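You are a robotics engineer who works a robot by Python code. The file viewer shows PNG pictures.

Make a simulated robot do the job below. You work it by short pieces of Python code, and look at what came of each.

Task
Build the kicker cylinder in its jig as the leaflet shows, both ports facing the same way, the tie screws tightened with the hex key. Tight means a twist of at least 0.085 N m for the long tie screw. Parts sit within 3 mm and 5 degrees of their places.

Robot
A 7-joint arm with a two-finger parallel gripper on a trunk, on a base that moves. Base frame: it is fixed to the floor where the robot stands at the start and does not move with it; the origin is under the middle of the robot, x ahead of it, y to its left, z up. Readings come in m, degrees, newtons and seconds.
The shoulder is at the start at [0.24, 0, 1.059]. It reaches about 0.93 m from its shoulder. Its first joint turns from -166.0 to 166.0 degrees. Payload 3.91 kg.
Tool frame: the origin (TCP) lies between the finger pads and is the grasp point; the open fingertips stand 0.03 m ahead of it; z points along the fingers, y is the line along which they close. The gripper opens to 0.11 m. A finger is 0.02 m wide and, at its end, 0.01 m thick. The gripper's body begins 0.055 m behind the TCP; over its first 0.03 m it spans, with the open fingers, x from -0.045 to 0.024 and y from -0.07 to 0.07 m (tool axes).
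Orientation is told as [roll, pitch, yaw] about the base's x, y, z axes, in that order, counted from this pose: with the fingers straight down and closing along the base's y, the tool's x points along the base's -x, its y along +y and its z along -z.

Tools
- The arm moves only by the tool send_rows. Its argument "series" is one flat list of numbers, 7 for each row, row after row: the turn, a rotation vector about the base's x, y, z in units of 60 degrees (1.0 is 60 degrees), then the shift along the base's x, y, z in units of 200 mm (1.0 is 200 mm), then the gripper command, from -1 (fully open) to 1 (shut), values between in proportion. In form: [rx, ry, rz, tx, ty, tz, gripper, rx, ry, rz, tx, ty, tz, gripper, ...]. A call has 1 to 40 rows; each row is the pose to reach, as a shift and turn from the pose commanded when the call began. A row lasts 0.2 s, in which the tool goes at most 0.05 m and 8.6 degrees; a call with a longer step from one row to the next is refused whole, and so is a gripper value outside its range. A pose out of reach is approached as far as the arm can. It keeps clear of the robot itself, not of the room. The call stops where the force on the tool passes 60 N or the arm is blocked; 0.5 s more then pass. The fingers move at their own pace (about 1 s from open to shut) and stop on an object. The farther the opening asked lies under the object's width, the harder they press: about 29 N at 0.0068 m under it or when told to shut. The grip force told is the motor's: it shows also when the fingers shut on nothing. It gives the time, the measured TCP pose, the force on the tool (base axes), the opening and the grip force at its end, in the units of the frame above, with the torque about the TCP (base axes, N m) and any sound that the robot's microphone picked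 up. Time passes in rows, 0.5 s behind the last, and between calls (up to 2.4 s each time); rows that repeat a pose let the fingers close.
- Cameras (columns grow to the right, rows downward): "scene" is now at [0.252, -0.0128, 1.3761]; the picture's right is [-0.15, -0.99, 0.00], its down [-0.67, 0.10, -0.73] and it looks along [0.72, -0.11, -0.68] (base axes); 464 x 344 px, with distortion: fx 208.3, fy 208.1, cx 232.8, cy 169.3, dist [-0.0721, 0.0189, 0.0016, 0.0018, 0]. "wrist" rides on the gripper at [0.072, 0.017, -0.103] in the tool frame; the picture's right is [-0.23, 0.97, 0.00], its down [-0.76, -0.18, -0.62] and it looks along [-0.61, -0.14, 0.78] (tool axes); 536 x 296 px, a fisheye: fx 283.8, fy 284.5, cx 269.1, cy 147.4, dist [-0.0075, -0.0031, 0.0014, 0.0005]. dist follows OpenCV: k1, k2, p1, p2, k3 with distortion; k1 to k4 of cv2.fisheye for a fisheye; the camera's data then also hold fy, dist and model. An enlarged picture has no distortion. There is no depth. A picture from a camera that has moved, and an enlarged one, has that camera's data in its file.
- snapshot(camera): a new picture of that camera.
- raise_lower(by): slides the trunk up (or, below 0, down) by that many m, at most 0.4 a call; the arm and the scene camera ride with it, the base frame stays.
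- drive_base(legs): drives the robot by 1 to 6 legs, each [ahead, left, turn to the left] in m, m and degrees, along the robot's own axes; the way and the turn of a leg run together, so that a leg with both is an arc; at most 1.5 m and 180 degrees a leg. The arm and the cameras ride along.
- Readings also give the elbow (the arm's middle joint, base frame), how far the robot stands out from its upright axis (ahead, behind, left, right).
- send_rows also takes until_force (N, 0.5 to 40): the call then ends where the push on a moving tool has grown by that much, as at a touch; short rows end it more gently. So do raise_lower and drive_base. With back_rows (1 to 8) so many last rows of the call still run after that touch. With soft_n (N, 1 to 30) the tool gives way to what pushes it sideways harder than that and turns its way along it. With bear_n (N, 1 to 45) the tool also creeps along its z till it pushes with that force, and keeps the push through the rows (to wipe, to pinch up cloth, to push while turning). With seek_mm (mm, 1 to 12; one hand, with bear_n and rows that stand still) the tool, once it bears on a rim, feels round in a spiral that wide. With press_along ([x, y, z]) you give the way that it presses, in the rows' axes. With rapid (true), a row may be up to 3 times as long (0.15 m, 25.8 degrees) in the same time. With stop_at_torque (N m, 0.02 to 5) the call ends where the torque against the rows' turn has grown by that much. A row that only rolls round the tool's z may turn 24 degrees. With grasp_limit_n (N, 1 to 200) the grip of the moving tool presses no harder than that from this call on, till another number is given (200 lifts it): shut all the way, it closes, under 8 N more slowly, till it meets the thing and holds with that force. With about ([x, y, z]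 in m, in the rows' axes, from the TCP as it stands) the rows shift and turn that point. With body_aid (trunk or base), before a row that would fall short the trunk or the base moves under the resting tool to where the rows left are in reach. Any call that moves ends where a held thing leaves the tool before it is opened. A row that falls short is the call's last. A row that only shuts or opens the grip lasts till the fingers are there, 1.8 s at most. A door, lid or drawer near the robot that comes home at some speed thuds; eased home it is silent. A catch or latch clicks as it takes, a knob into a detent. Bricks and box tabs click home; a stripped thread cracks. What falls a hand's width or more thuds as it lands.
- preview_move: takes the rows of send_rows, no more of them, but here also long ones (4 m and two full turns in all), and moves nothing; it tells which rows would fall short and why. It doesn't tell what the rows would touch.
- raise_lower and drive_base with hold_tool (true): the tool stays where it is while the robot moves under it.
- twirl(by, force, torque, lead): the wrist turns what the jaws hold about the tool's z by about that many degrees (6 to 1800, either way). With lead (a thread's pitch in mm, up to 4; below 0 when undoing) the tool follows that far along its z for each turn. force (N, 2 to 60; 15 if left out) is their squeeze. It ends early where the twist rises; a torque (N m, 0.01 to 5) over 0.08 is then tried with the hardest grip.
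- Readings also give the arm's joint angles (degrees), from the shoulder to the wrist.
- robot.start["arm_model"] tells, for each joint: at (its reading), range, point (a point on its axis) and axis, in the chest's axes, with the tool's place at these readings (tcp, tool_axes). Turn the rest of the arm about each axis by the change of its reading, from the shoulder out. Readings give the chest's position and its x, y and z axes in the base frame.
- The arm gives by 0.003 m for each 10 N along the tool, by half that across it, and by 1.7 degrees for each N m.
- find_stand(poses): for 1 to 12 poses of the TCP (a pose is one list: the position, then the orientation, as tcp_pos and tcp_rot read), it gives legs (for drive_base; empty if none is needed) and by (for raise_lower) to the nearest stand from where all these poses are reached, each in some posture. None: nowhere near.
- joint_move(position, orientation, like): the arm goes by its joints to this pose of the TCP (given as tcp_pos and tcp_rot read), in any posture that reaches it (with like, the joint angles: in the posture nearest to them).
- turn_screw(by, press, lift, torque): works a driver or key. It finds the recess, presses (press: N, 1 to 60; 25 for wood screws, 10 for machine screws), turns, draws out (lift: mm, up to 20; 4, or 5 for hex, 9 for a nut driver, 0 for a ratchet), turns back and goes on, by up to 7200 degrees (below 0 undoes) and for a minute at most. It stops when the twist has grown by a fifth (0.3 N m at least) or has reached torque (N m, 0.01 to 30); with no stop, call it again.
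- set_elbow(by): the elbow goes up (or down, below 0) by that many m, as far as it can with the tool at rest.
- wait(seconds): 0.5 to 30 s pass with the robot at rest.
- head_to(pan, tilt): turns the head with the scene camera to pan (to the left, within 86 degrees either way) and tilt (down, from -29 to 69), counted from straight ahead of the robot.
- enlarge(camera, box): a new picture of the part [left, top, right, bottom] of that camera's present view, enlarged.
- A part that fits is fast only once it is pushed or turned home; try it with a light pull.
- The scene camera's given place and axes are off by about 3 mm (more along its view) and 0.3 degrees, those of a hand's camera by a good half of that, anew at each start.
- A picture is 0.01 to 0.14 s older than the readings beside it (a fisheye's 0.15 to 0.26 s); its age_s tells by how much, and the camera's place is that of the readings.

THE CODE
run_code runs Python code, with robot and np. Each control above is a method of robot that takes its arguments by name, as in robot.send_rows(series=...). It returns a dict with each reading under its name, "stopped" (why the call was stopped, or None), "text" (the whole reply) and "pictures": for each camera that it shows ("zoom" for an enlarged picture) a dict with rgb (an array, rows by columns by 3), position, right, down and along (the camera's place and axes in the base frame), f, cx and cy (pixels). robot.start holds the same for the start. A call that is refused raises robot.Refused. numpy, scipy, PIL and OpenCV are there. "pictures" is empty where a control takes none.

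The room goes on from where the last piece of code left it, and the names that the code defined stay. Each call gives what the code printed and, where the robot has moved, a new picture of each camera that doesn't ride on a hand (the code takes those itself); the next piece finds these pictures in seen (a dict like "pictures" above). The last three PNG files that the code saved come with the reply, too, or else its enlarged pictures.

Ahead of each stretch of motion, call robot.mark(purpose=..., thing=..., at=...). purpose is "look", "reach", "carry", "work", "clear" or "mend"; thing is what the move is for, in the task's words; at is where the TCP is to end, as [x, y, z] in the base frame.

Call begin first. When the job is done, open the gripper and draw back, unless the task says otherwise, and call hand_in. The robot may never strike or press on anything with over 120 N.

Request:
begin()

```text
The code runs in /workdir/runs/start0.
time_s: 0.0
tcp_pos: [0.5525, -0.0552, 1.1684]
tcp_rot: [-0.1, 0.0, 0.1]
wrist_force: [-0.2, 0.7, -0.3]
ft_torque: [-0.01, 0.02, -0.03]
gripper_width: 0.1102
grasp_force: 0.0
joint angles: [73.0, 109.2, -48.7, 115.1, -51.6, 115.2, -121.8]
elbow: [0.3623, -0.3109, 1.1979]
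trunk travel left (down, up): [-0.574, 0.108]
robot x, y, heading: [-0.0, 0.0013, -0.2]
stands out: [0.602, 0.34, 0.34, 0.378]
chest position: [0.1403, 0.0, 1.0588]
chest axes: [[1.0, 0.0, 0.0], [0.0, 1.0, 0.0], [0.0, 0.0, 1.0]]
head pan, tilt: [-8.9, 42.8]
at 0 s; pictures: scene
```

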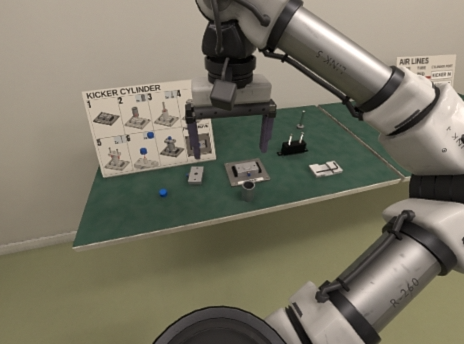

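```python
from PIL import Image
import json
def show(p, name, s=1):
    im=Image.fromarray(p['rgb'])
    if s!=1: im=im.resize((int(im.width*s),int(im.height*s)),Image.LANCZOS)
    im.save(name)
print({k:v for k,v in robot.start.items() if k not in('pictures','text')})
print({k:v for k,v in robot.start['pictures']['scene'].items() if k!='rgb'})
r=robot.enlarge(camera='scene',box=[78,75,218,180]); z1=r['pictures']['zoom']; show(z1,'a.png')
print(r['text'], z1['rgb'].shape)
r=robot.enlarge(camera='scene',box=[150,95,360,215]); z2=r['pictures']['zoom']; show(z2,'b.png')
r=robot.snapshot(camera='wrist'); w=r['pictures']['wrist']; show(w,'c.png',2)
print({k:v for k,v in w.items() if k!='rgb'})
```

```text
{'stopped': None, 'time_s': 0.0, 'tcp_pos': [0.5525, -0.0552, 1.1684], 'tcp_rot': [-0.1, 0.0, 0.1], 'wrist_force': [-0.2, 0.7, -0.3], 'ft_torque': [-0.01, 0.02, -0.03], 'gripper_width': 0.1102, 'grasp_force': 0.0, 'joint angles': [73.0, 109.2, -48.7, 115.1, -51.6, 115.2, -121.8], 'elbow': [0.3623, -0.3109, 1.1979], 'trunk travel left (down, up)': [-0.574, 0.108], 'robot x, y, heading': [-0.0, 0.0013, -0.2], 'stands out': [0.602, 0.34, 0.34, 0.378], 'chest position': [0.1403, 0.0, 1.0588], 'chest axes': [[1.0, 0.0, 0.0], [0.0, 1.0, 0.0], [0.0, 0.0, 1.0]], 'head pan, tilt': [-8.9, 42.8], 'arm_model': {'at': [73.02, 109.22, -48.68, 115.06, -51.64, 115.16, -121.79], 'range': [[-164.0, 164.0], [-66.0, 124.0], [-147.0, 147.0], [2.0, 147.0], [-164.0, 164.0], [-115.0, 115.0], [-172.0, 172.0]], 'point': [[0.1, 0.0, 0.1], [0.1, 0.0, 0.0], [0.1298, -0.0975, 0.0356], [0.2224, -0.31, 0.1405], [0.2959, -0.2439, 0.2094], [0.4125, -0.0555, 0.3135], [0.4125, -0.0555, 0.2435]], 'axis': [[0.0, 0.0, -1.0], [-0.9564, -0.292, 0.0], [0.2757, -0.9031, 0.3293], [-0.7036, 0.0437, 0.7092], [0.4765, 0.7695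, 0.4253], [-0.85, 0.5268, -0.0008], [0.0007, -0.0003, -1.0]], 'slides': [False, False, False, False, False, False, False], 'tcp': [0.4126, -0.0556, 0.1085], 'tool_axes': [[-1.0, 0.0001, -0.0007], [0.0001, 1.0, -0.0003], [0.0007, -0.0003, -1.0]]}}
{'position': array([ 0.252 , -0.0128,  1.3761]), 'right': array([-0.1544, -0.988 ,  0.    ]), 'down': array([-0.6716,  0.1049, -0.7335]), 'along': array([ 0.7247, -0.1133, -0.6797]), 'f': 208.3, 'cx': 232.8, 'cy': 169.3, 'fy': 208.1, 'dist': array([-0.0721,  0.0189,  0.0016,  0.0018,  0.    ]), 'model': 'radial', 'age_s': 0.045}
3.12 times; it has an f, cx and cy of its own (348, 464, 3)
{'position': array([ 0.4813, -0.0379,  1.2705]), 'right': array([ 2.276e-01,  9.737e-01, -7.000e-04]), 'down': array([ 0.7609, -0.1774,  0.6241]), 'along': array([ 0.6077, -0.1425, -0.7814]), 'f': 283.8, 'cx': 269.1, 'cy': 147.4, 'fy': 284.5, 'dist': array([-0.0075, -0.0031,  0.0014,  0.0005]), 'model': 'fisheye', 'age_s': 0.226}
at 0 s; pictures: a.png, b.png, c.png
```

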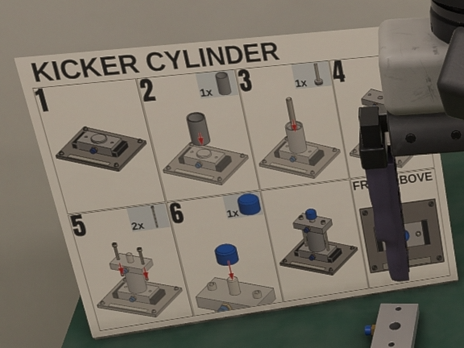

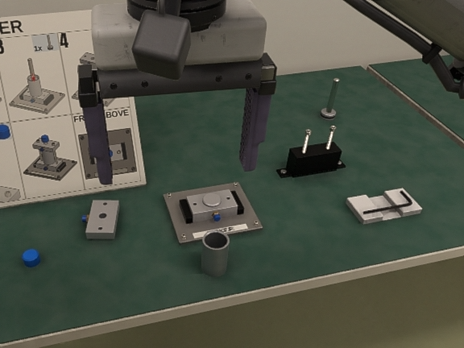

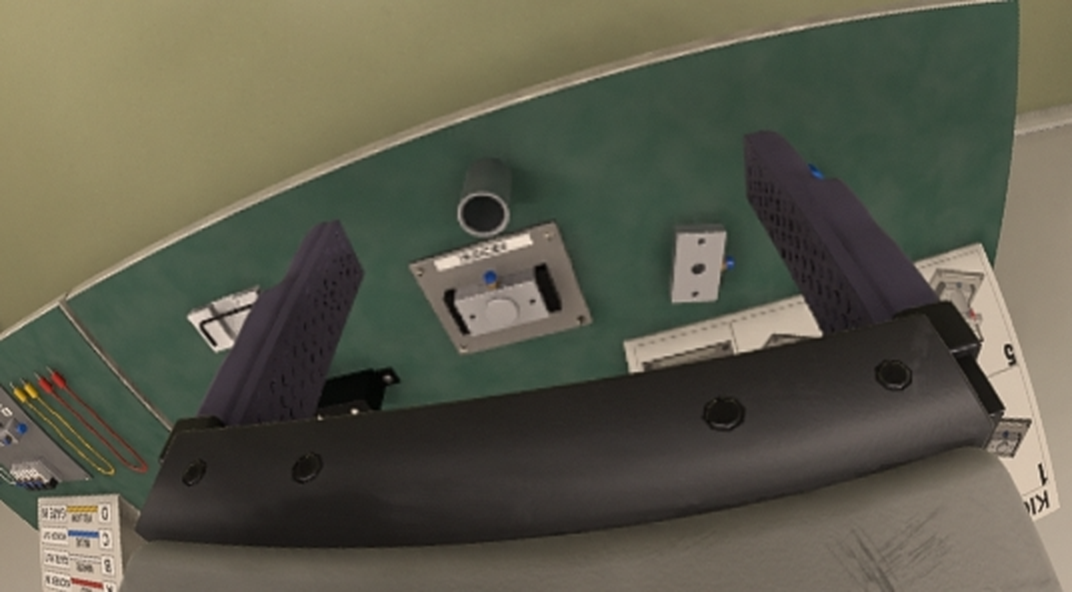

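```python
def zoom(cam,box):
    r=robot.enlarge(camera=cam,box=[float(b) for b in box]); return r['pictures']['zoom']
def zc(cam,u,v,w):
    h=w*(0.75 if cam=='scene' else 296/536)
    return zoom(cam,[u-w/2,v-h/2,u+w/2,v+h/2])
def sheet(ps,name,cols=2,s=1):
    ims=[Image.fromarray(p['rgb']) if isinstance(p,dict) else (Image.fromarray(p) if isinstance(p,np.ndarray) else p) for p in ps]
    ims=[i.resize((int(i.width*s),int(i.height*s)),Image.LANCZOS) for i in ims]
    W=max(i.width for i in ims);H=max(i.height for i in ims)
    rows=(len(ims)+cols-1)//cols
    S=Image.new('RGB',(W*cols,H*rows))
    for k,i in enumerate(ims): S.paste(i,((k%cols)*W,(k//cols)*H))
    S.save(name); return W,H
L=[zc('scene',120,113,72),zc('scene',168,110,72),zc('scene',130,152,72),zc('scene',187,143,72)]
print(sheet(L,'a.png',2,1.5))
P=[zc('scene',247,180,60),zc('scene',182,182,60),zc('scene',295,133,70),zc('scene',325,168,50)]
print(sheet(P,'b.png',2,1.5))
Pw=[zc('wrist',250,140,130),zc('wrist',350,130,100),zc('wrist',245,100,90),zc('wrist',115,160,90)]
print(sheet(Pw,'c.png',2,1.5))
```

```text
(696, 522)
(696, 522)
(804, 804)
at 0 s; pictures: a.png, b.png, c.png
```

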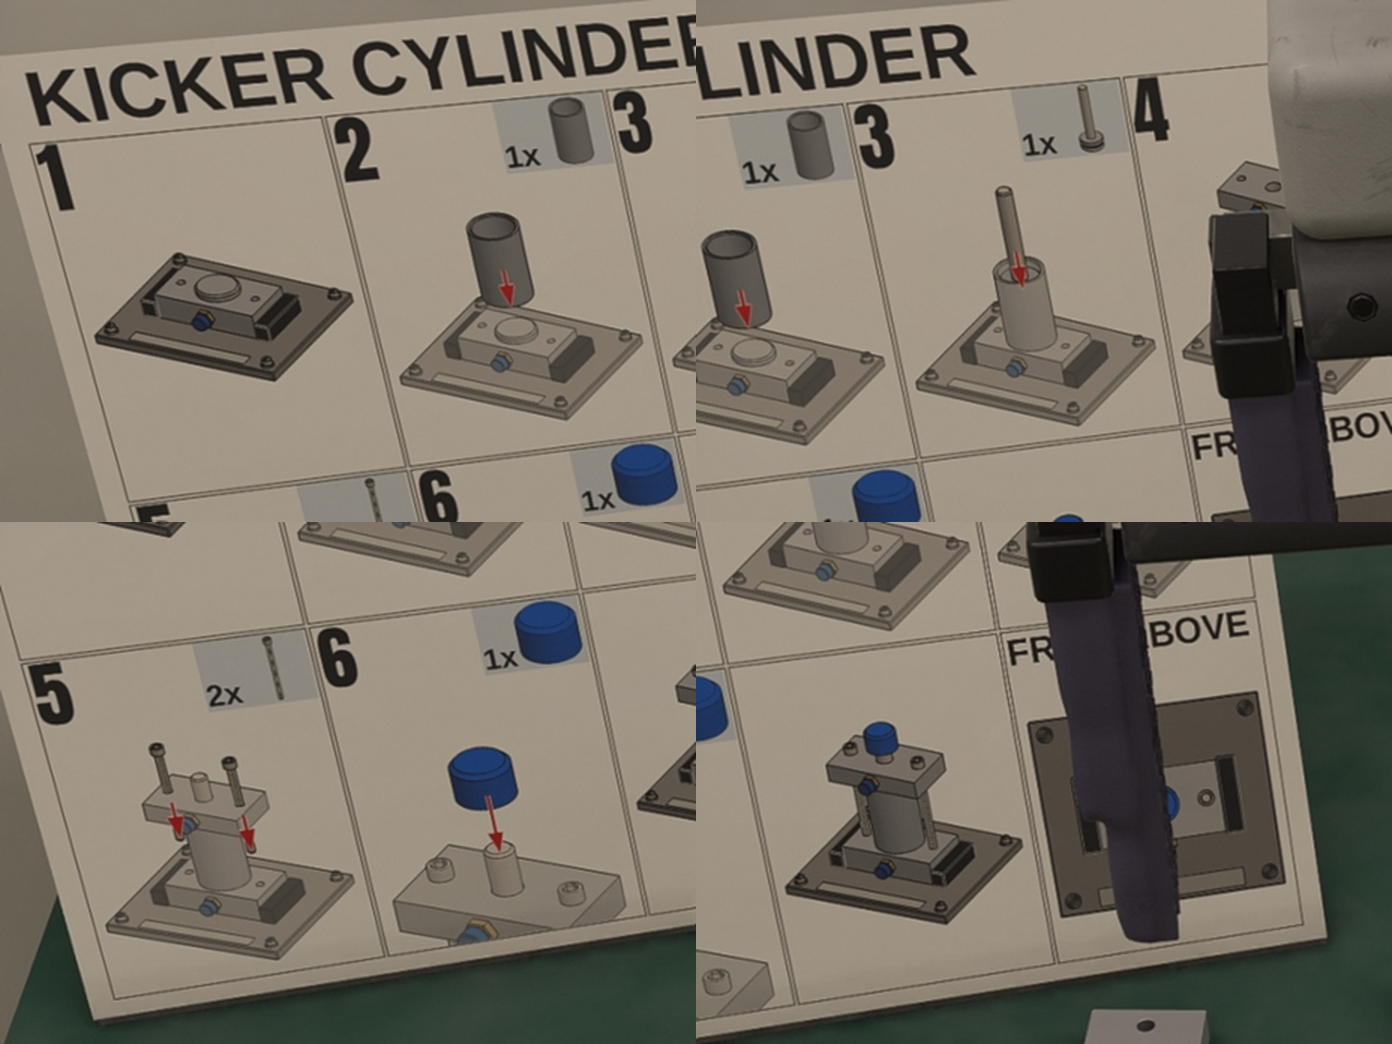

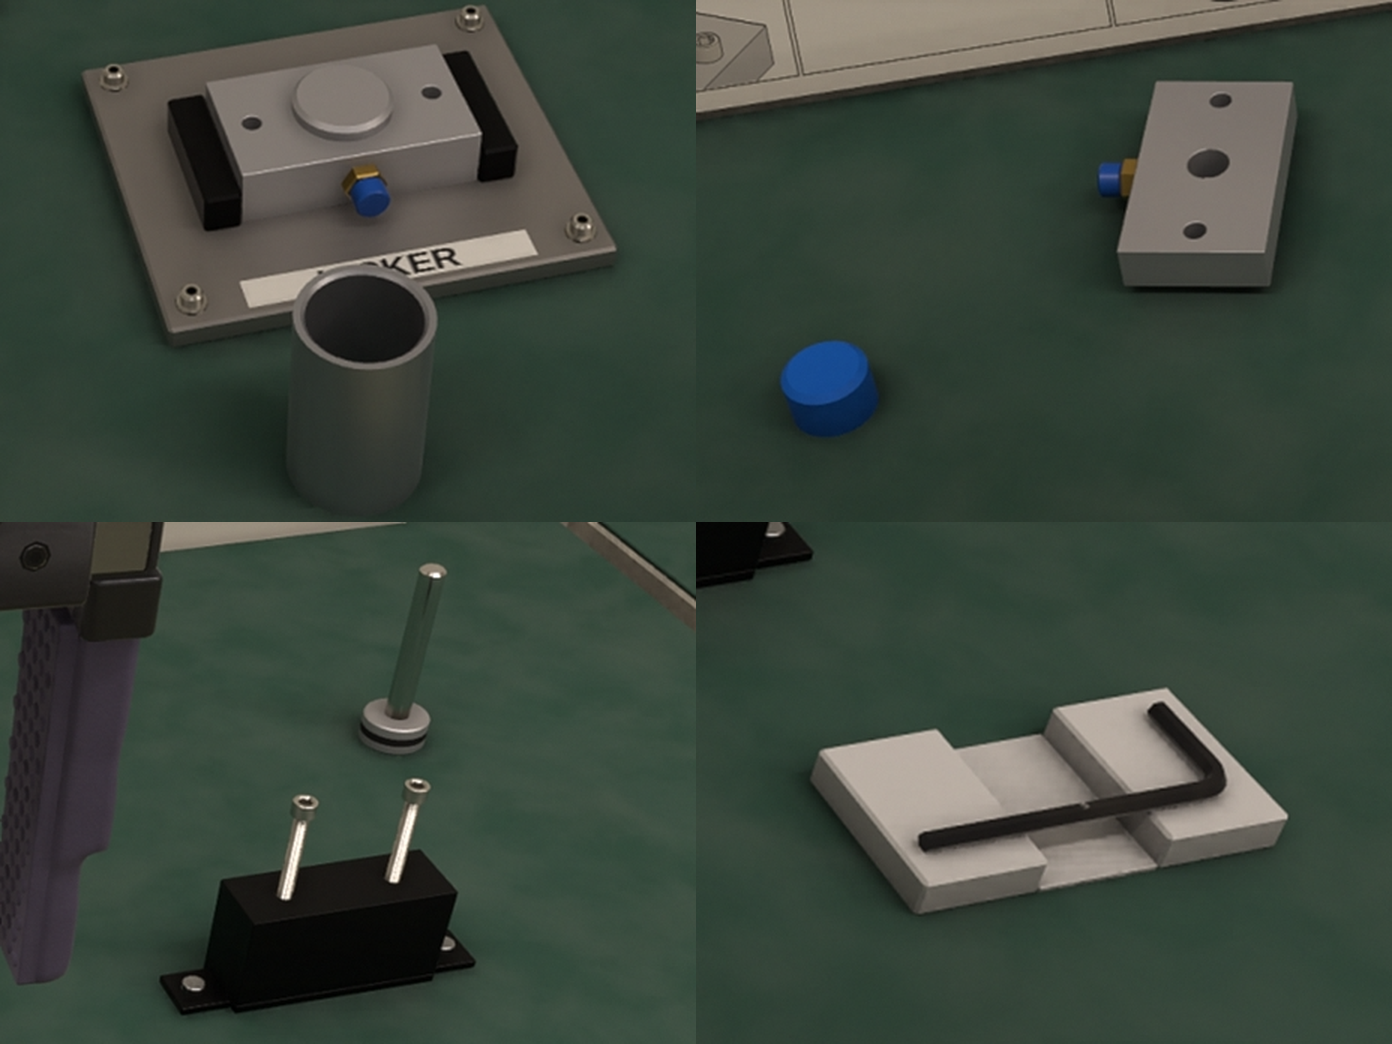

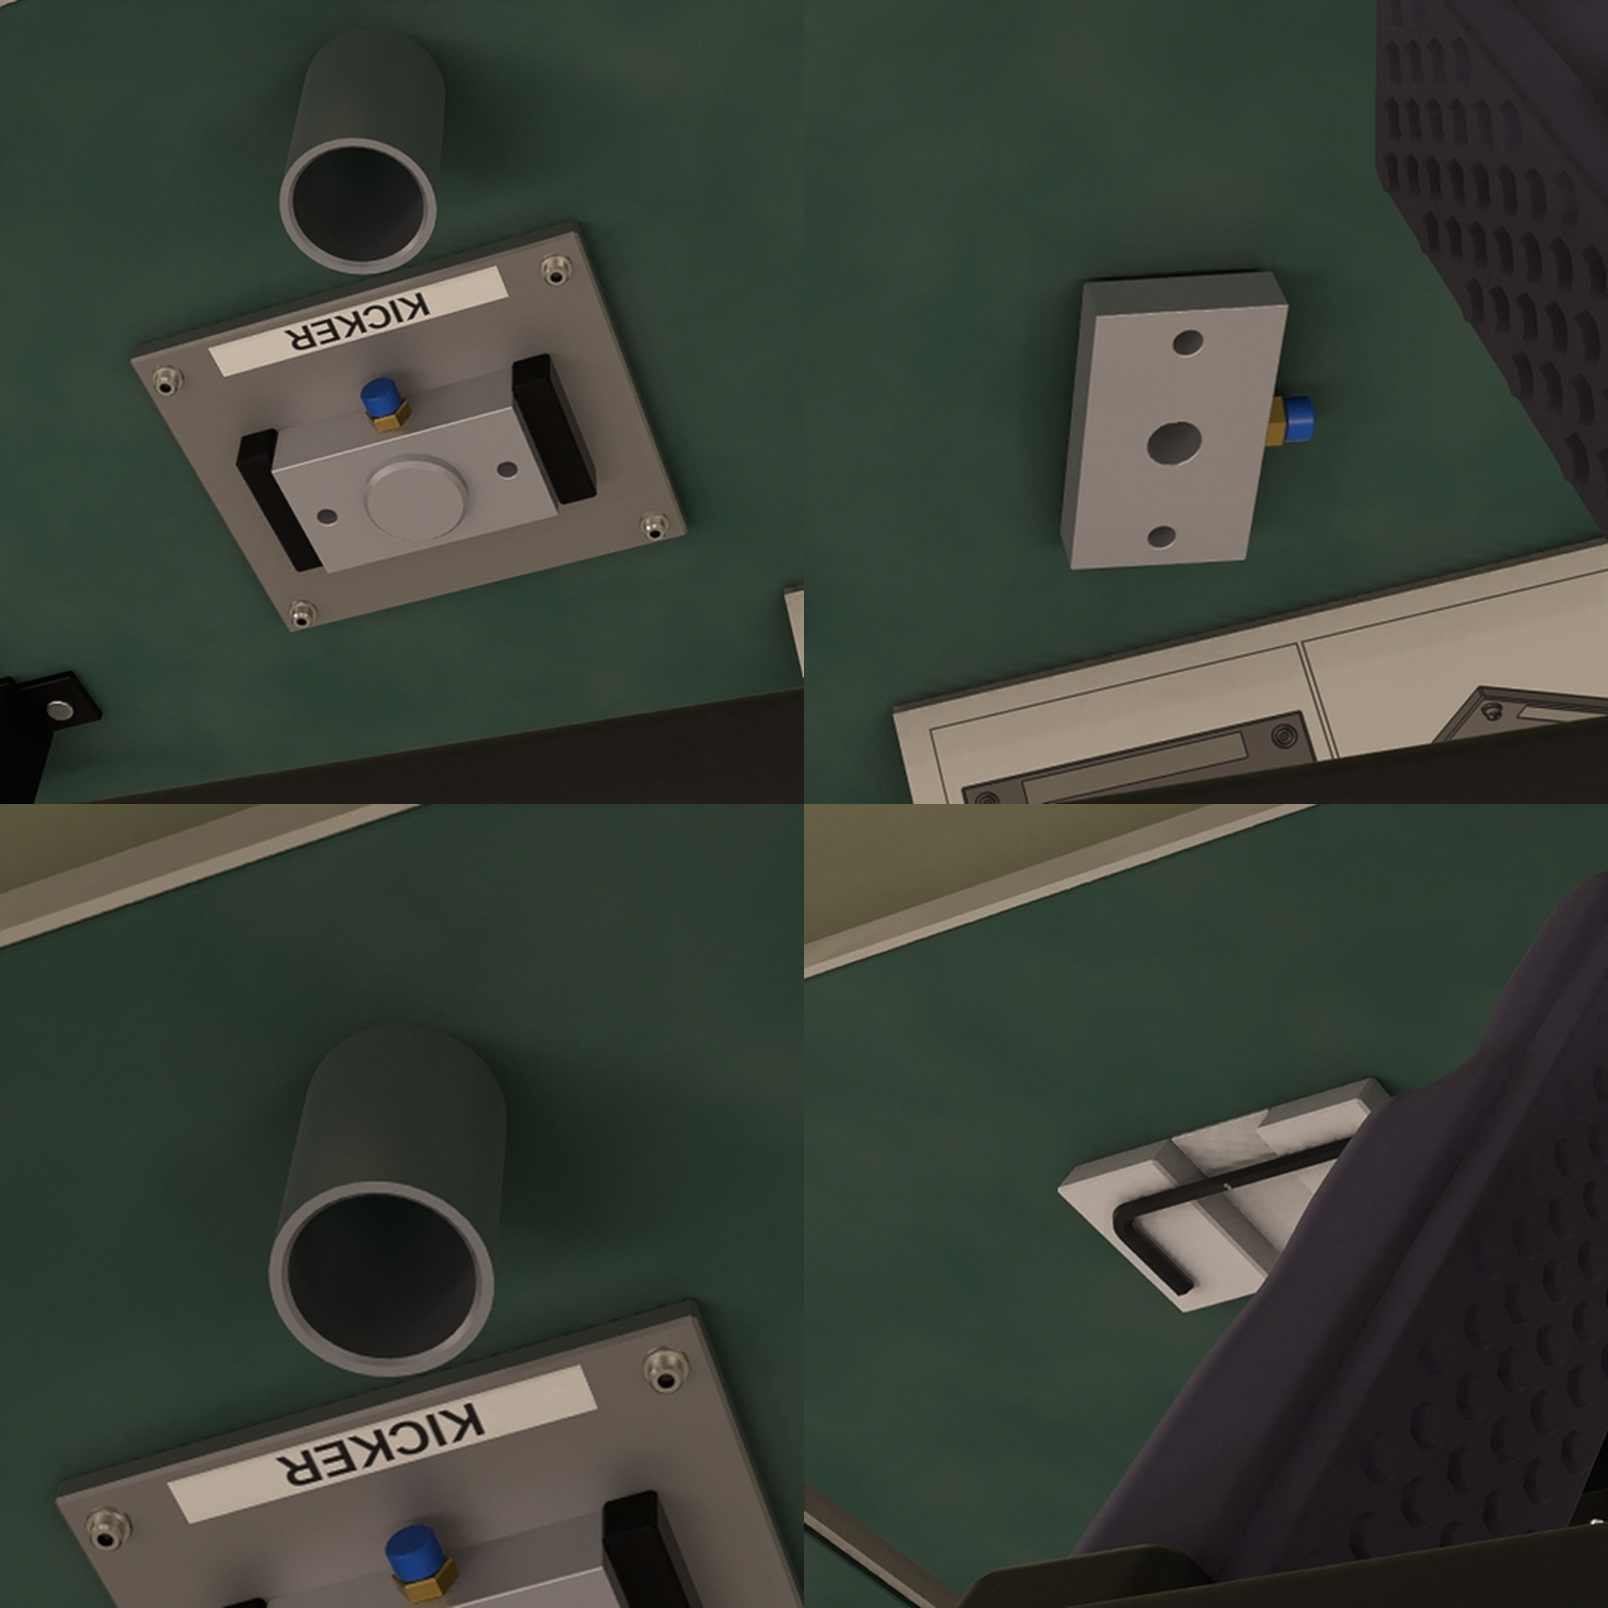

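```python
import cv2
from scipy.spatial.transform import Rotation as Rot
from scipy.optimize import least_squares
np.set_printoptions(precision=4,suppress=True,linewidth=150)
def camR(p):
    R=np.array([p['right'],p['down'],p['along']],float).T
    U,_,Vt=np.linalg.svd(R); return U@Vt
def ray(p,u,v):
    fy=p.get('fy',p['f']); m=p.get('model',None)
    if m in('radial','fisheye') and p.get('dist') is not None:
        K=np.array([[p['f'],0,p['cx']],[0,fy,p['cy']],[0,0,1.]])
        pt=np.array([[[u,v]]],float)
        x,y=(cv2.undistortPoints(pt,K,np.array(p['dist'])) if m=='radial' else cv2.fisheye.undistortPoints(pt,K,np.array(p['dist'])))[0,0]
    else: x,y=(u-p['cx'])/p['f'],(v-p['cy'])/fy
    d=camR(p)@np.array([x,y,1.]); return np.array(p['position'],float),d/np.linalg.norm(d)
def proj(p,X):
    X=np.atleast_2d(np.array(X,float)); c=(X-p['position'])@camR(p)
    fy=p.get('fy',p['f']); m=p.get('model',None)
    K=np.array([[p['f'],0,p['cx']],[0,fy,p['cy']],[0,0,1.]])
    if m=='radial': return cv2.projectPoints(c,np.zeros(3),np.zeros(3),K,np.array(p['dist']))[0][:,0]
    if m=='fisheye': return cv2.fisheye.projectPoints(c[:,None,:],np.zeros(3),np.zeros(3),K,np.array(p['dist']))[0][:,0]
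    return np.c_[p['cx']+p['f']*c[:,0]/c[:,2],p['cy']+fy*c[:,1]/c[:,2]]
def tri(rs):
    A=np.zeros((3,3));b=np.zeros(3)
    for o,d in rs:
        M=np.eye(3)-np.outer(d,d);A+=M;b+=M@o
    X=np.linalg.solve(A,b)
    return X,[round(1000*float(np.linalg.norm(np.cross(X-o,d))),2) for o,d in rs]
def onz(r,z):
    o,d=r; return o+d*(z-o[2])/d[2]
def sray(ps,x,y,s=1.5,cols=2):
    H,W=ps[0]['rgb'].shape[:2]; W=int(W*s);H=int(H*s)
    k=int(y//H)*cols+int(x//W)
    return ray(ps[k],((x%W)+.5)/s-.5,((y%H)+.5)/s-.5)
print({k:v for k,v in Pw[0].items() if k!='rgb'})
print({k:v for k,v in P[0].items() if k!='rgb'})
pairs={'holeL':((251,122),(507,469)),'holeR':((431,92),(327,516)),'boss':((342,96),(416,502)),
'tubeTop':((365,317),(358,206)),'capC':((1208,163),(1174,443)),'capN':((1194,230),(1187,342)),'capF':((1220,100),(1161,536)),
'plFL':((172,334),(577,232)),'plFR':((615,250),(132,360)),'plBL':((83,72),(687,533)),'plBR':((485,6),(291,632)),
'labFL':((241,282),(508,296)),'labFL2':((250,307),(497,266)),'blkFL':((242,176),(511,407)),'blkFR':((480,134),(272,472)),
'restFR':((1287,815),(1058,1190)),'restBR':((1167,688),(1184,1311)),'keyshort':((1155,708),(1187,1290))}
for k,(a,b) in pairs.items():
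    print(k,*tri([sray(P,*a),sray(Pw,*b)]))
```

```text
{'position': array([ 0.4813, -0.0379,  1.2705]), 'right': array([ 0.2276,  0.9737, -0.0007]), 'down': array([ 0.7609, -0.1774,  0.6241]), 'along': array([ 0.6077, -0.1425, -0.7814]), 'f': 1133.6, 'cx': 349.3, 'cy': 298.7, 'age_s': 0.226}
{'position': array([ 0.252 , -0.0128,  1.3761]), 'right': array([-0.1544, -0.988 ,  0.    ]), 'down': array([-0.6716,  0.1049, -0.7335]), 'along': array([ 0.7247, -0.1133, -0.6797]), 'f': 1603.9, 'cx': 122.2, 'cy': 91.0, 'age_s': 0.045}
holeL [ 0.8124 -0.1218  0.8537] [0.6, 0.6]
holeR [ 0.8202 -0.1835  0.8513] [0.12, 0.12]
boss [ 0.8164 -0.1524  0.8571] [0.46, 0.46]
tubeTop [ 0.6892 -0.131   0.8914] [0.52, 0.52]
capC [0.8084 0.037  0.8539] [1.57, 1.57]
capN [0.7783 0.0418 0.8545] [1.3, 1.3]
capF [0.8388 0.0324 0.8529] [1.53, 1.53]
plFL [ 0.745  -0.0849  0.8321] [1.34, 1.34]
plFR [ 0.7593 -0.2307  0.8317] [0.24, 0.24]
plBL [ 0.8749 -0.0736  0.8276] [1.4, 1.4]
plBR [ 0.8967 -0.224   0.8201] [0.2, 0.2]
labFL [ 0.7614 -0.1096  0.834 ] [0.88, 0.88]
labFL2 [ 0.7494 -0.1102  0.8353] [0.96, 0.96]
blkFL [ 0.7901 -0.115   0.8518] [0.5, 0.5]
blkFR [ 0.7988 -0.195   0.8507] [0.19, 0.19]
restFR [ 0.7528 -0.5168  0.8426] [1.55, 1.55]
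restBR [ 0.8112 -0.5134  0.8406] [1.56, 1.56]
keyshort [ 0.8    -0.5024  0.844 ] [1.71, 1.71]
at 0 s; pictures: none, as the robot has not moved
```

```python
S0=robot.start['pictures']['scene']
for zt in (0.825,0.835):
    print('zt',zt)
    print('piston',onz(sray(P,393,735),zt))
    print('bumper',onz(sray(P,834,403),zt))
    print('tube',onz(sray(P,355,460),zt))
    print('holder',onz(sray(P,193,985),zt+.004),onz(sray(P,446,943),zt+.004))
    print('key',onz(sray(P,921,842),zt+.018),onz(sray(P,1220,785),zt+.018),onz(sray(P,1155,708),zt+.018))
    print('edge',onz(ray(S0,73,246),zt),onz(ray(S0,240,215),zt),onz(ray(S0,403,178),zt))
    print('leaflet',onz(ray(S0,103,178),zt),onz(ray(S0,216,159),zt))
    print('back',onz(ray(S0,300,107),zt))
sheet([zc('scene',425,75,78),zc('scene',300,120,40),zc('scene',293,143,40),zc('scene',326,169,40)],'a.png',2,1.5)
show(S0,'b.png',3)
```

```text
zt 0.825
piston [ 1.0914 -0.4855  0.825 ]
bumper [0.7501 0.1527 0.825 ]
tube [ 0.6935 -0.1329  0.825 ]
holder [ 0.9041 -0.3162  0.829 ] [ 0.9156 -0.4373  0.829 ]
key [ 0.7562 -0.4083  0.843 ] [ 0.7652 -0.5024  0.843 ] [ 0.7991 -0.5012  0.843 ]
edge [0.59   0.4019 0.825 ] [ 0.6264 -0.0943  0.825 ] [ 0.6903 -0.7476  0.825 ]
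leaflet [0.8687 0.3949 0.825 ] [ 0.912  -0.0459  0.825 ]
back [ 1.3113 -0.5771  0.825 ]
zt 0.835
piston [ 1.0761 -0.4769  0.835 ]
bumper [0.7411 0.1497 0.835 ]
tube [ 0.6855 -0.1307  0.835 ]
holder [ 0.8921 -0.3106  0.839 ] [ 0.9035 -0.4295  0.839 ]
key [ 0.7468 -0.4009  0.853 ] [ 0.7556 -0.4932  0.853 ] [ 0.7888 -0.492   0.853 ]
edge [0.5839 0.3943 0.835 ] [ 0.6196 -0.0928  0.835 ] [ 0.6823 -0.7342  0.835 ]
leaflet [0.8575 0.3875 0.835 ] [ 0.9    -0.0453  0.835 ]
back [ 1.2921 -0.5669  0.835 ]
at 0 s; pictures: a.png, b.png
```

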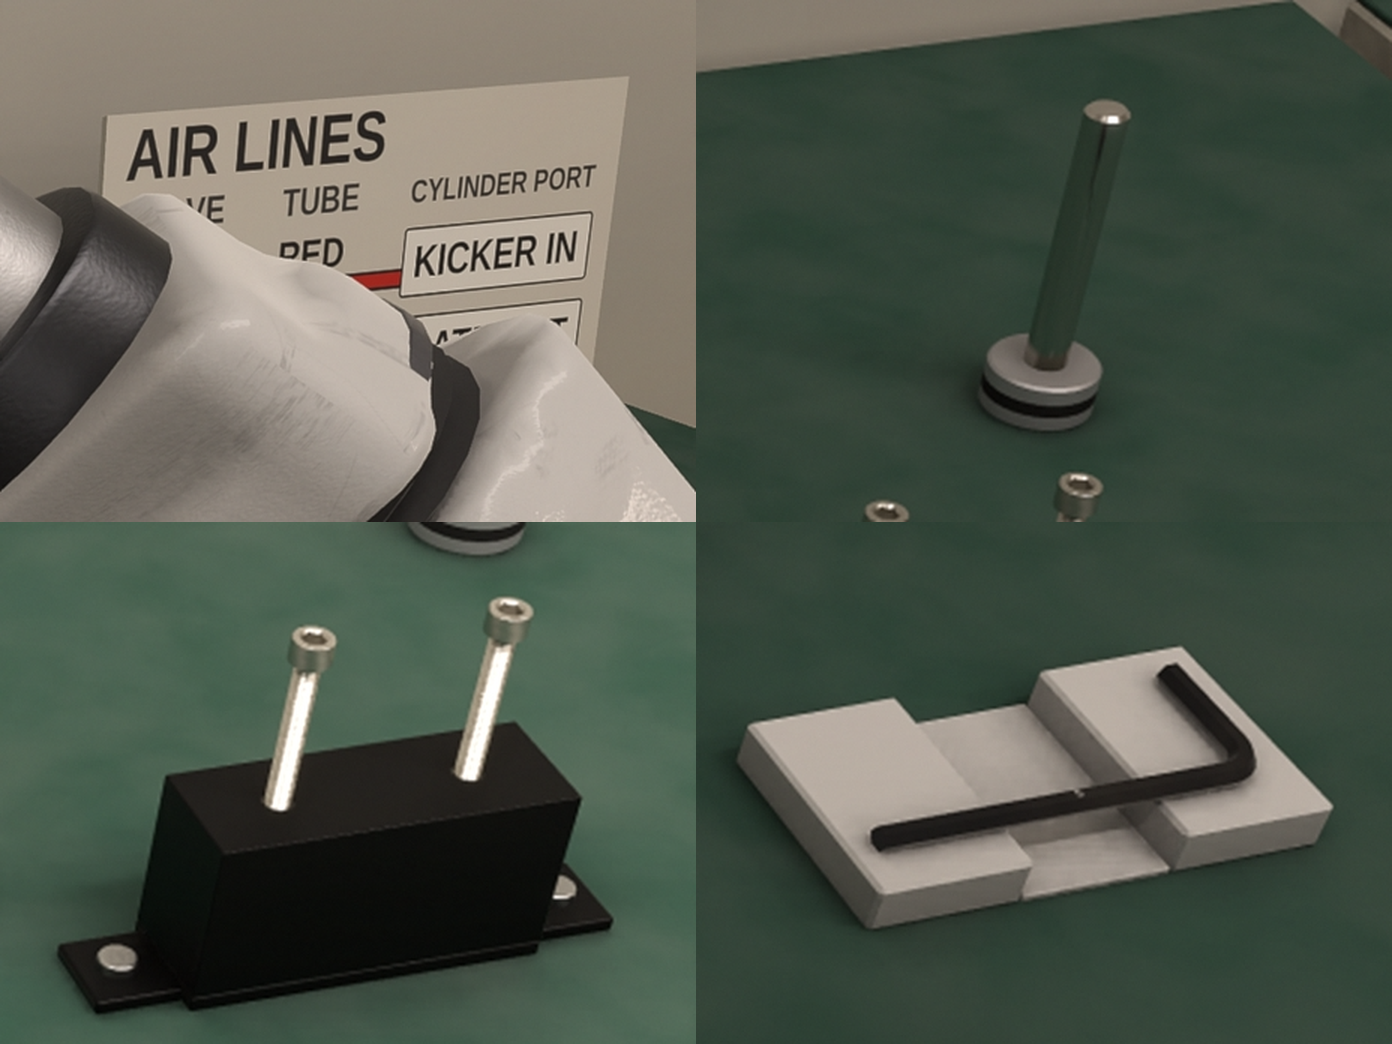

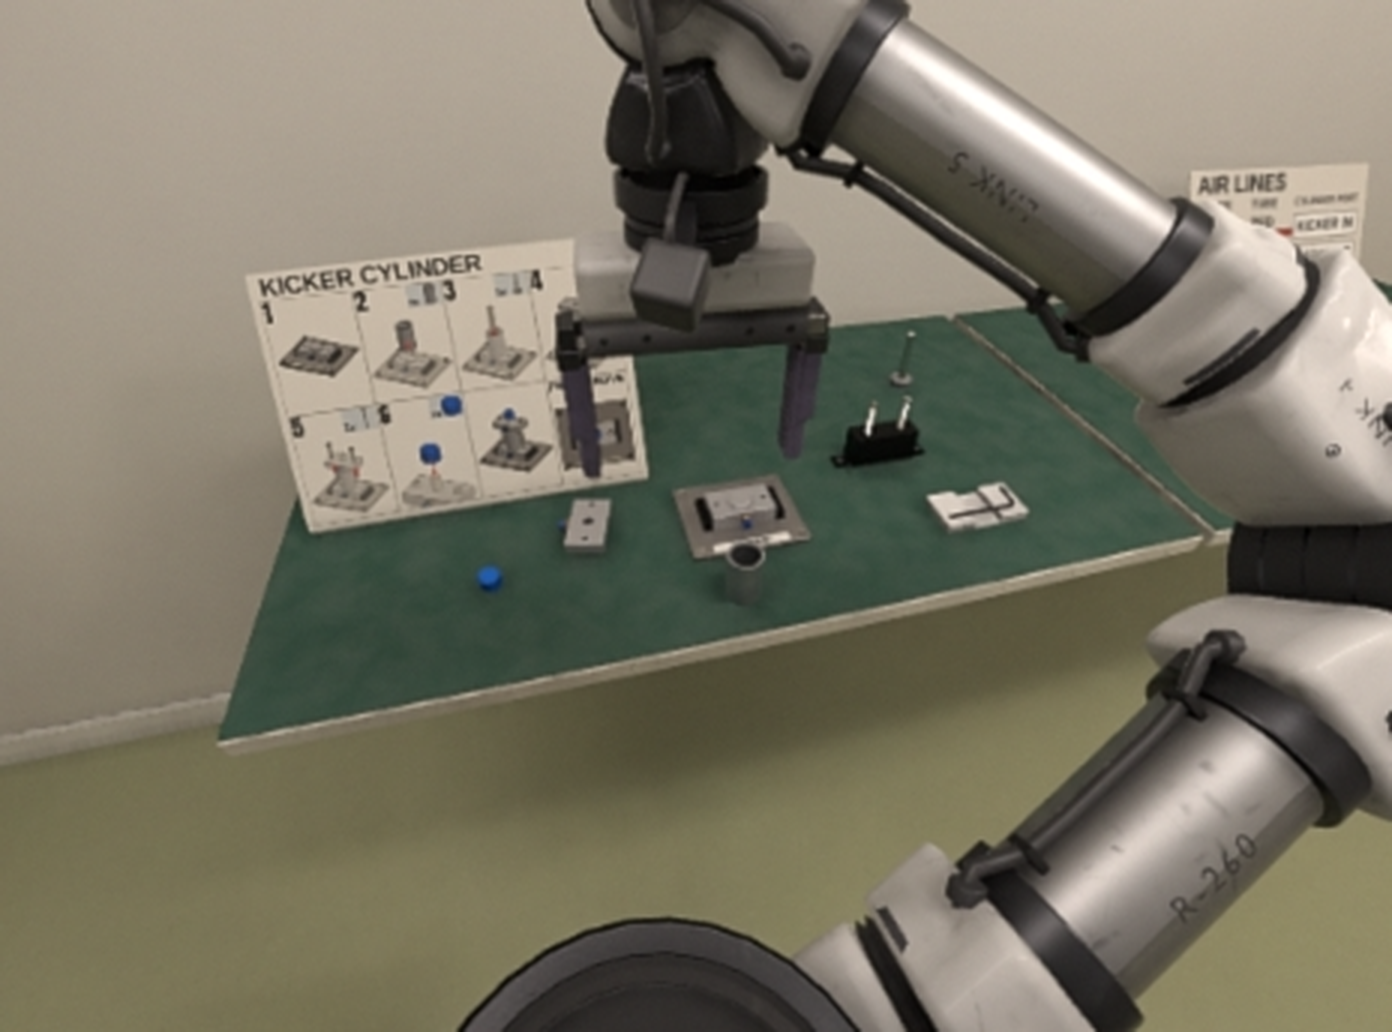

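```python
R0=np.diag([-1.,1,-1])
def Rof(rpy): return Rot.from_euler('xyz',rpy,degrees=True).as_matrix()@R0
def rpyof(R): return Rot.from_matrix(R@R0.T).as_euler('xyz',degrees=True)
def Rz(a): return Rot.from_euler('z',a,degrees=True).as_matrix()
def Rx(a): return Rot.from_euler('x',a,degrees=True).as_matrix()
def Ry(a): return Rot.from_euler('y',a,degrees=True).as_matrix()
AM=robot.start['arm_model']
def fk(q):
    R=np.eye(3);t=np.zeros(3);pts=[]
    for i in range(7):
        a=np.array(AM['axis'][i]);p=np.array(AM['point'][i]); pts.append(R@p+t)
        Ri=Rot.from_rotvec(a/np.linalg.norm(a)*np.radians(q[i]-AM['at'][i])).as_matrix()
        t=t+R@(p-Ri@p);R=R@Ri
    return R@np.array(AM['tcp'])+t,R@np.array(AM['tool_axes']).T,pts
Rk1=Rz(5)@Rx(45)@Rz(-90)@R0; Rk2=Rz(5)@Rx(-45)@Rz(-90)@R0
print(Rk1,Rk2)
poses=[[.69,-.13,.89,0,0,5],[.81,-.15,.92,0,0,5],[.81,-.15,1.09,0,0,5],[1.09,-.485,.93,0,0,5],[1.09,-.485,1.03,0,0,5],[.805,.037,.865,0,0,-99],[.905,-.40,1.05,0,0,5],[.745,.15,.86,0,0,5],
[.76,-.475,.86,*rpyof(Rk1)],[.9,-.37,.92,*rpyof(Rk2)]]
r=robot.find_stand(poses=[[float(x) for x in p] for p in poses]); print(r['text'])
lo=np.array(AM['range'])[:,0];hi=np.array(AM['range'])[:,1]
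def ik(p,R,q0):
    def f(q):
        t,Rr,_=fk(q); return np.r_[(t-p)*1000,np.degrees(Rot.from_matrix(Rr@R.T).as_rotvec())*5,(q-q0)*0.005,2*(np.abs((q-(lo+hi)/2)/((hi-lo)/2)))**12]
    s=least_squares(f,np.clip(q0,lo+1,hi-1),bounds=(lo,hi)); return s.x,np.linalg.norm(s.fun[:6])
for bx,by,h in[(.24,-.30,5),(.22,-.33,10)]:
    print(bx,by,h)
    ch=np.array([bx,by,1.0588])+Rz(h)@[.1403,0,0]
    for p in poses:
        q,e=ik(Rz(h).T@(np.array(p[:3])-ch),Rz(h).T@Rof(p[3:]),np.array(AM['at']))
        print(np.round(p,2),np.round(q),round(e,1),np.round(ch+Rz(h)@fk(q)[2][3],2))
```

```text
[[-0.0616  0.9962 -0.0616]
 [ 0.7044  0.0872  0.7044]
 [ 0.7071  0.     -0.7071]] [[-0.0616  0.9962  0.0616]
 [ 0.7044  0.0872 -0.7044]
 [-0.7071 -0.     -0.7071]]
legs: [[0.3, -0.375, 0.0]]
by: 0.0
0.24 -0.3 5
[ 0.69 -0.13  0.89  0.    0.    5.  ] [ 44. 102. -85. 147. -79.  83. -78.] 9.4 [ 0.77 -0.48  1.13]
[ 0.81 -0.15  0.92  0.    0.    5.  ] [ 51. 100. -83. 131. -78.  88. -99.] 0.0 [ 0.75 -0.51  1.13]
[ 0.81 -0.15  1.09  0.    0.    5.  ] [  51.  112.  -63.  119.  -57.  101. -103.] 0.0 [ 0.73 -0.49  1.21]
[ 1.09 -0.48  0.93  0.    0.    5.  ] [  56.   95.  -85.   64.  -88.   97. -172.] 0.1 [ 0.73 -0.53  1.09]
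[ 1.09 -0.48  1.03  0.    0.    5.  ] [  53.   99.  -75.   59.  -90.  107. -172.] 7.2 [ 0.74 -0.52  1.13]
[  0.8    0.04   0.86   0.     0.   -99.  ] [ 18.  96. -92. 113. -86.  86.  20.] 0.0 [ 0.84 -0.32  1.09]
[ 0.9  -0.4   1.05  0.    0.    5.  ] [  79.  109.  -74.  107.  -67.   99. -147.] 0.0 [ 0.61 -0.59  1.18]
[0.74 0.15 0.86 0.   0.   5.  ] [ -2.  94. -92. 103. -86.  87. -76.] 0.0 [ 0.83 -0.2   1.08]
[  0.76  -0.48   0.86   0.    45.   -85.  ] [111.  87. -96. 114. -50.  84. -91.] 0.0 [ 0.41 -0.63  1.04]
[  0.9   -0.37   0.92  -0.   -45.   -85.  ] [  55.  115. -104.  122.  -96.  105.  -28.] 0.0 [ 0.72 -0.51  1.2 ]
0.22 -0.33 10
[ 0.69 -0.13  0.89  0.    0.    5.  ] [ 49.  98. -85. 145. -81.  86. -79.] 0.1 [ 0.76 -0.49  1.11]
[ 0.81 -0.15  0.92  0.    0.    5.  ] [  53.  100.  -84.  127.  -78.   89. -101.] 0.0 [ 0.74 -0.5   1.13]
[ 0.81 -0.15  1.09  0.    0.    5.  ] [  53.  112.  -65.  115.  -59.  101. -105.] 0.0 [ 0.72 -0.49  1.21]
[ 1.09 -0.48  0.93  0.    0.    5.  ] [  56.   94.  -84.   59.  -90.   97. -172.] 5.5 [ 0.73 -0.52  1.09]
[ 1.09 -0.48  1.03  0.    0.    5.  ] [  54.  100.  -77.   55.  -90.  106. -172.] 15.0 [ 0.73 -0.51  1.13]
[  0.8    0.04   0.86   0.     0.   -99.  ] [ 21.  96. -92. 109. -85.  86.  16.] 0.0 [ 0.81 -0.32  1.09]
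[ 0.9  -0.4   1.05  0.    0.    5.  ] [  79.  109.  -75.  103.  -68.   99. -147.] 0.0 [ 0.61 -0.59  1.18]
[0.74 0.15 0.86 0.   0.   5.  ] [  2.  94. -93.  98. -86.  87. -79.] 0.0 [ 0.81 -0.21  1.08]
[  0.76  -0.48   0.86   0.    45.   -85.  ] [113.  86. -96. 112. -50.  84. -89.] 0.0 [ 0.41 -0.65  1.03]
[  0.9   -0.37   0.92  -0.   -45.   -85.  ] [  57.  115. -105.  117.  -96.  105.  -30.] 0.0 [ 0.71 -0.51  1.2 ]
at 0 s; pictures: scene
```

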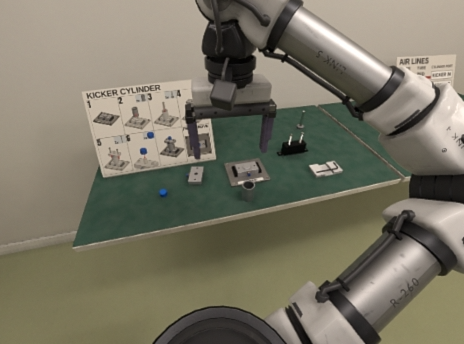

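```python
V0={'piston':zc('scene',300,120,40),'holder':zc('scene',293,143,40),'key':zc('scene',326,169,40),'jig':zc('scene',246,171,40),'tube':zc('scene',248,191,40),'cap':zc('scene',196,175,40),'bump':zc('scene',163,193,40)}
robot.mark(purpose='reach',thing='cylinder tube (stand at the bench)',at=[0.79,-0.395,1.168])
r=robot.drive_base(legs=[[0.24,-0.34,0]]); print(r['text'])
r=robot.head_to(pan=12,tilt=52); print(r['text'])
last=r
W1=robot.snapshot(camera='wrist')['pictures']['wrist']; show(W1,'a.png',2)
S1=robot.snapshot(camera='scene')['pictures']['scene']; show(S1,'b.png',2)
```

```text
time_s: 3.5
tcp_pos: [0.7919, -0.3949, 1.1668]
tcp_rot: [0.0, 0.0, 0.5]
wrist_force: [0.3, -0.1, 0.3]
ft_torque: [-0.01, -0.05, 0.0]
gripper_width: 0.1102
grasp_force: 0.0
joint angles: [73.0, 109.2, -48.7, 115.1, -51.6, 115.2, -121.8]
elbow: [0.6067, -0.6523, 1.2004]
trunk travel left (down, up): [-0.574, 0.108]
robot x, y, heading: [0.2426, -0.3415, 0.6]
stands out: [0.603, 0.34, 0.34, 0.378]
chest position: [0.3798, -0.3429, 1.0597]
chest axes: [[1.0, 0.0083, -0.0001], [-0.0083, 1.0, 0.0001], [0.0001, -0.0001, 1.0]]
head pan, tilt: [-8.9, 42.8]
time_s: 4.8
tcp_pos: [0.7919, -0.395, 1.1669]
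tcp_rot: [0.0, 0.0, 0.5]
wrist_force: [0.5, 0.6, 0.8]
ft_torque: [0.0, 0.02, 0.0]
gripper_width: 0.1102
grasp_force: 0.1
joint angles: [73.0, 109.2, -48.7, 115.1, -51.6, 115.2, -121.8]
elbow: [0.6067, -0.6523, 1.2004]
trunk travel left (down, up): [-0.574, 0.108]
robot x, y, heading: [0.2427, -0.3417, 0.6]
stands out: [0.602, 0.34, 0.34, 0.378]
chest position: [0.3798, -0.3431, 1.0597]
chest axes: [[1.0, 0.0083, 0.0], [-0.0083, 1.0, 0.0], [0.0, 0.0, 1.0]]
head pan, tilt: [12.0, 52.0]
at 5 s; pictures: scene, a.png, b.png
```

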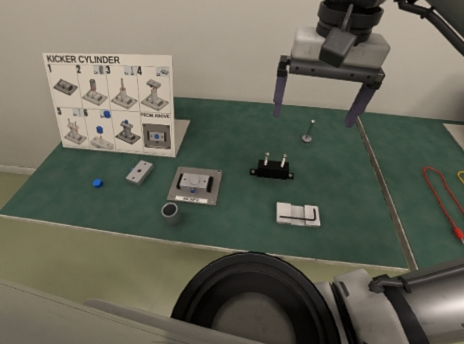

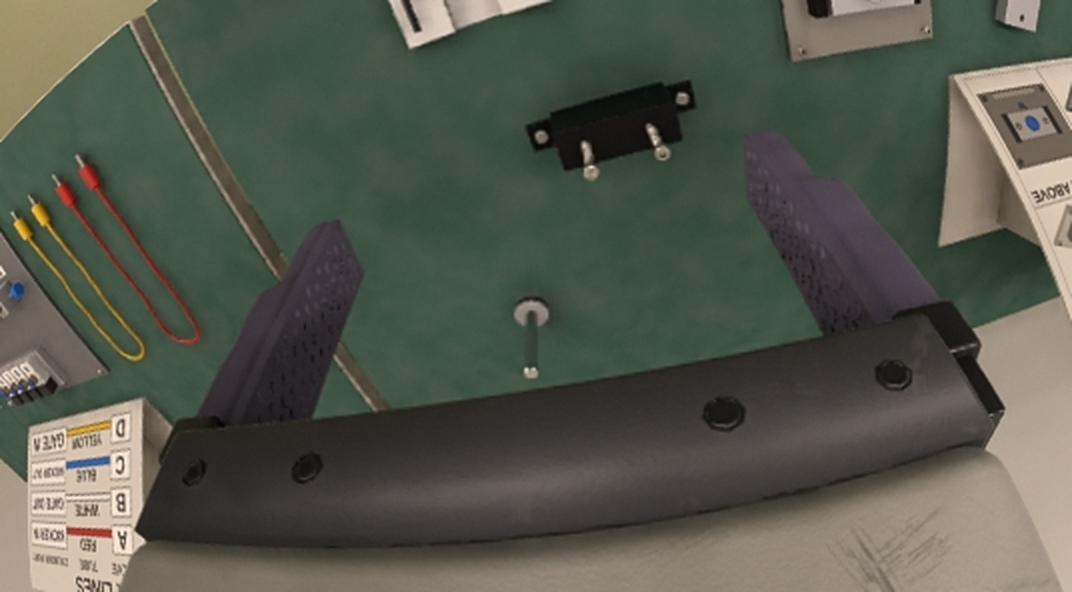

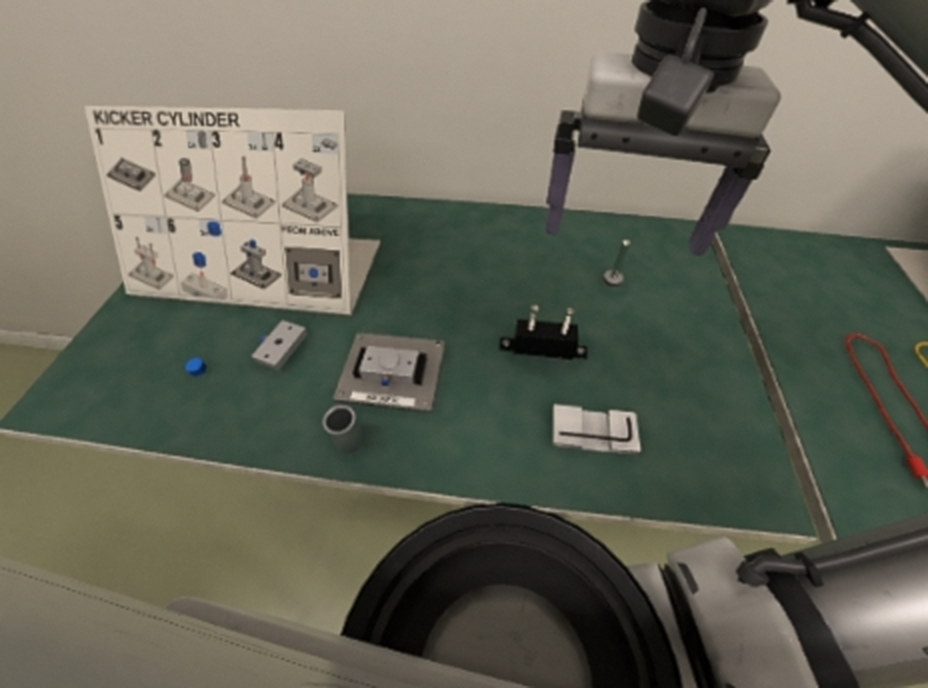

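```python
V1={'piston':zc('scene',310,131,40),'holder':zc('scene',272,166,52),'key':zc('scene',298,214,52),'jig':zc('scene',196,186,62),'tube':zc('scene',171,214,40),'cap':zc('scene',139,172,40),'bump':zc('scene',98,183,40)}
sheet([zc('scene',154,88,64),zc('scene',143,134,64),V1['bump'],V1['key']],'a.png',2,1.5); A1=[V1['bump'],V1['bump'],V1['bump'],V1['key']]
B1=[V1['jig'],V1['tube'],V1['cap'],V1['holder']]; sheet(B1,'b.png',2,1.5)
C1=[zc('wrist',305,65,100),zc('wrist',266,168,80),zc('wrist',430,40,100),zc('wrist',235,40,100)]; print(sheet(C1,'c.png',2,1.5))
```

```text
(804, 804)
at 5 s; pictures: a.png, b.png, c.png
```

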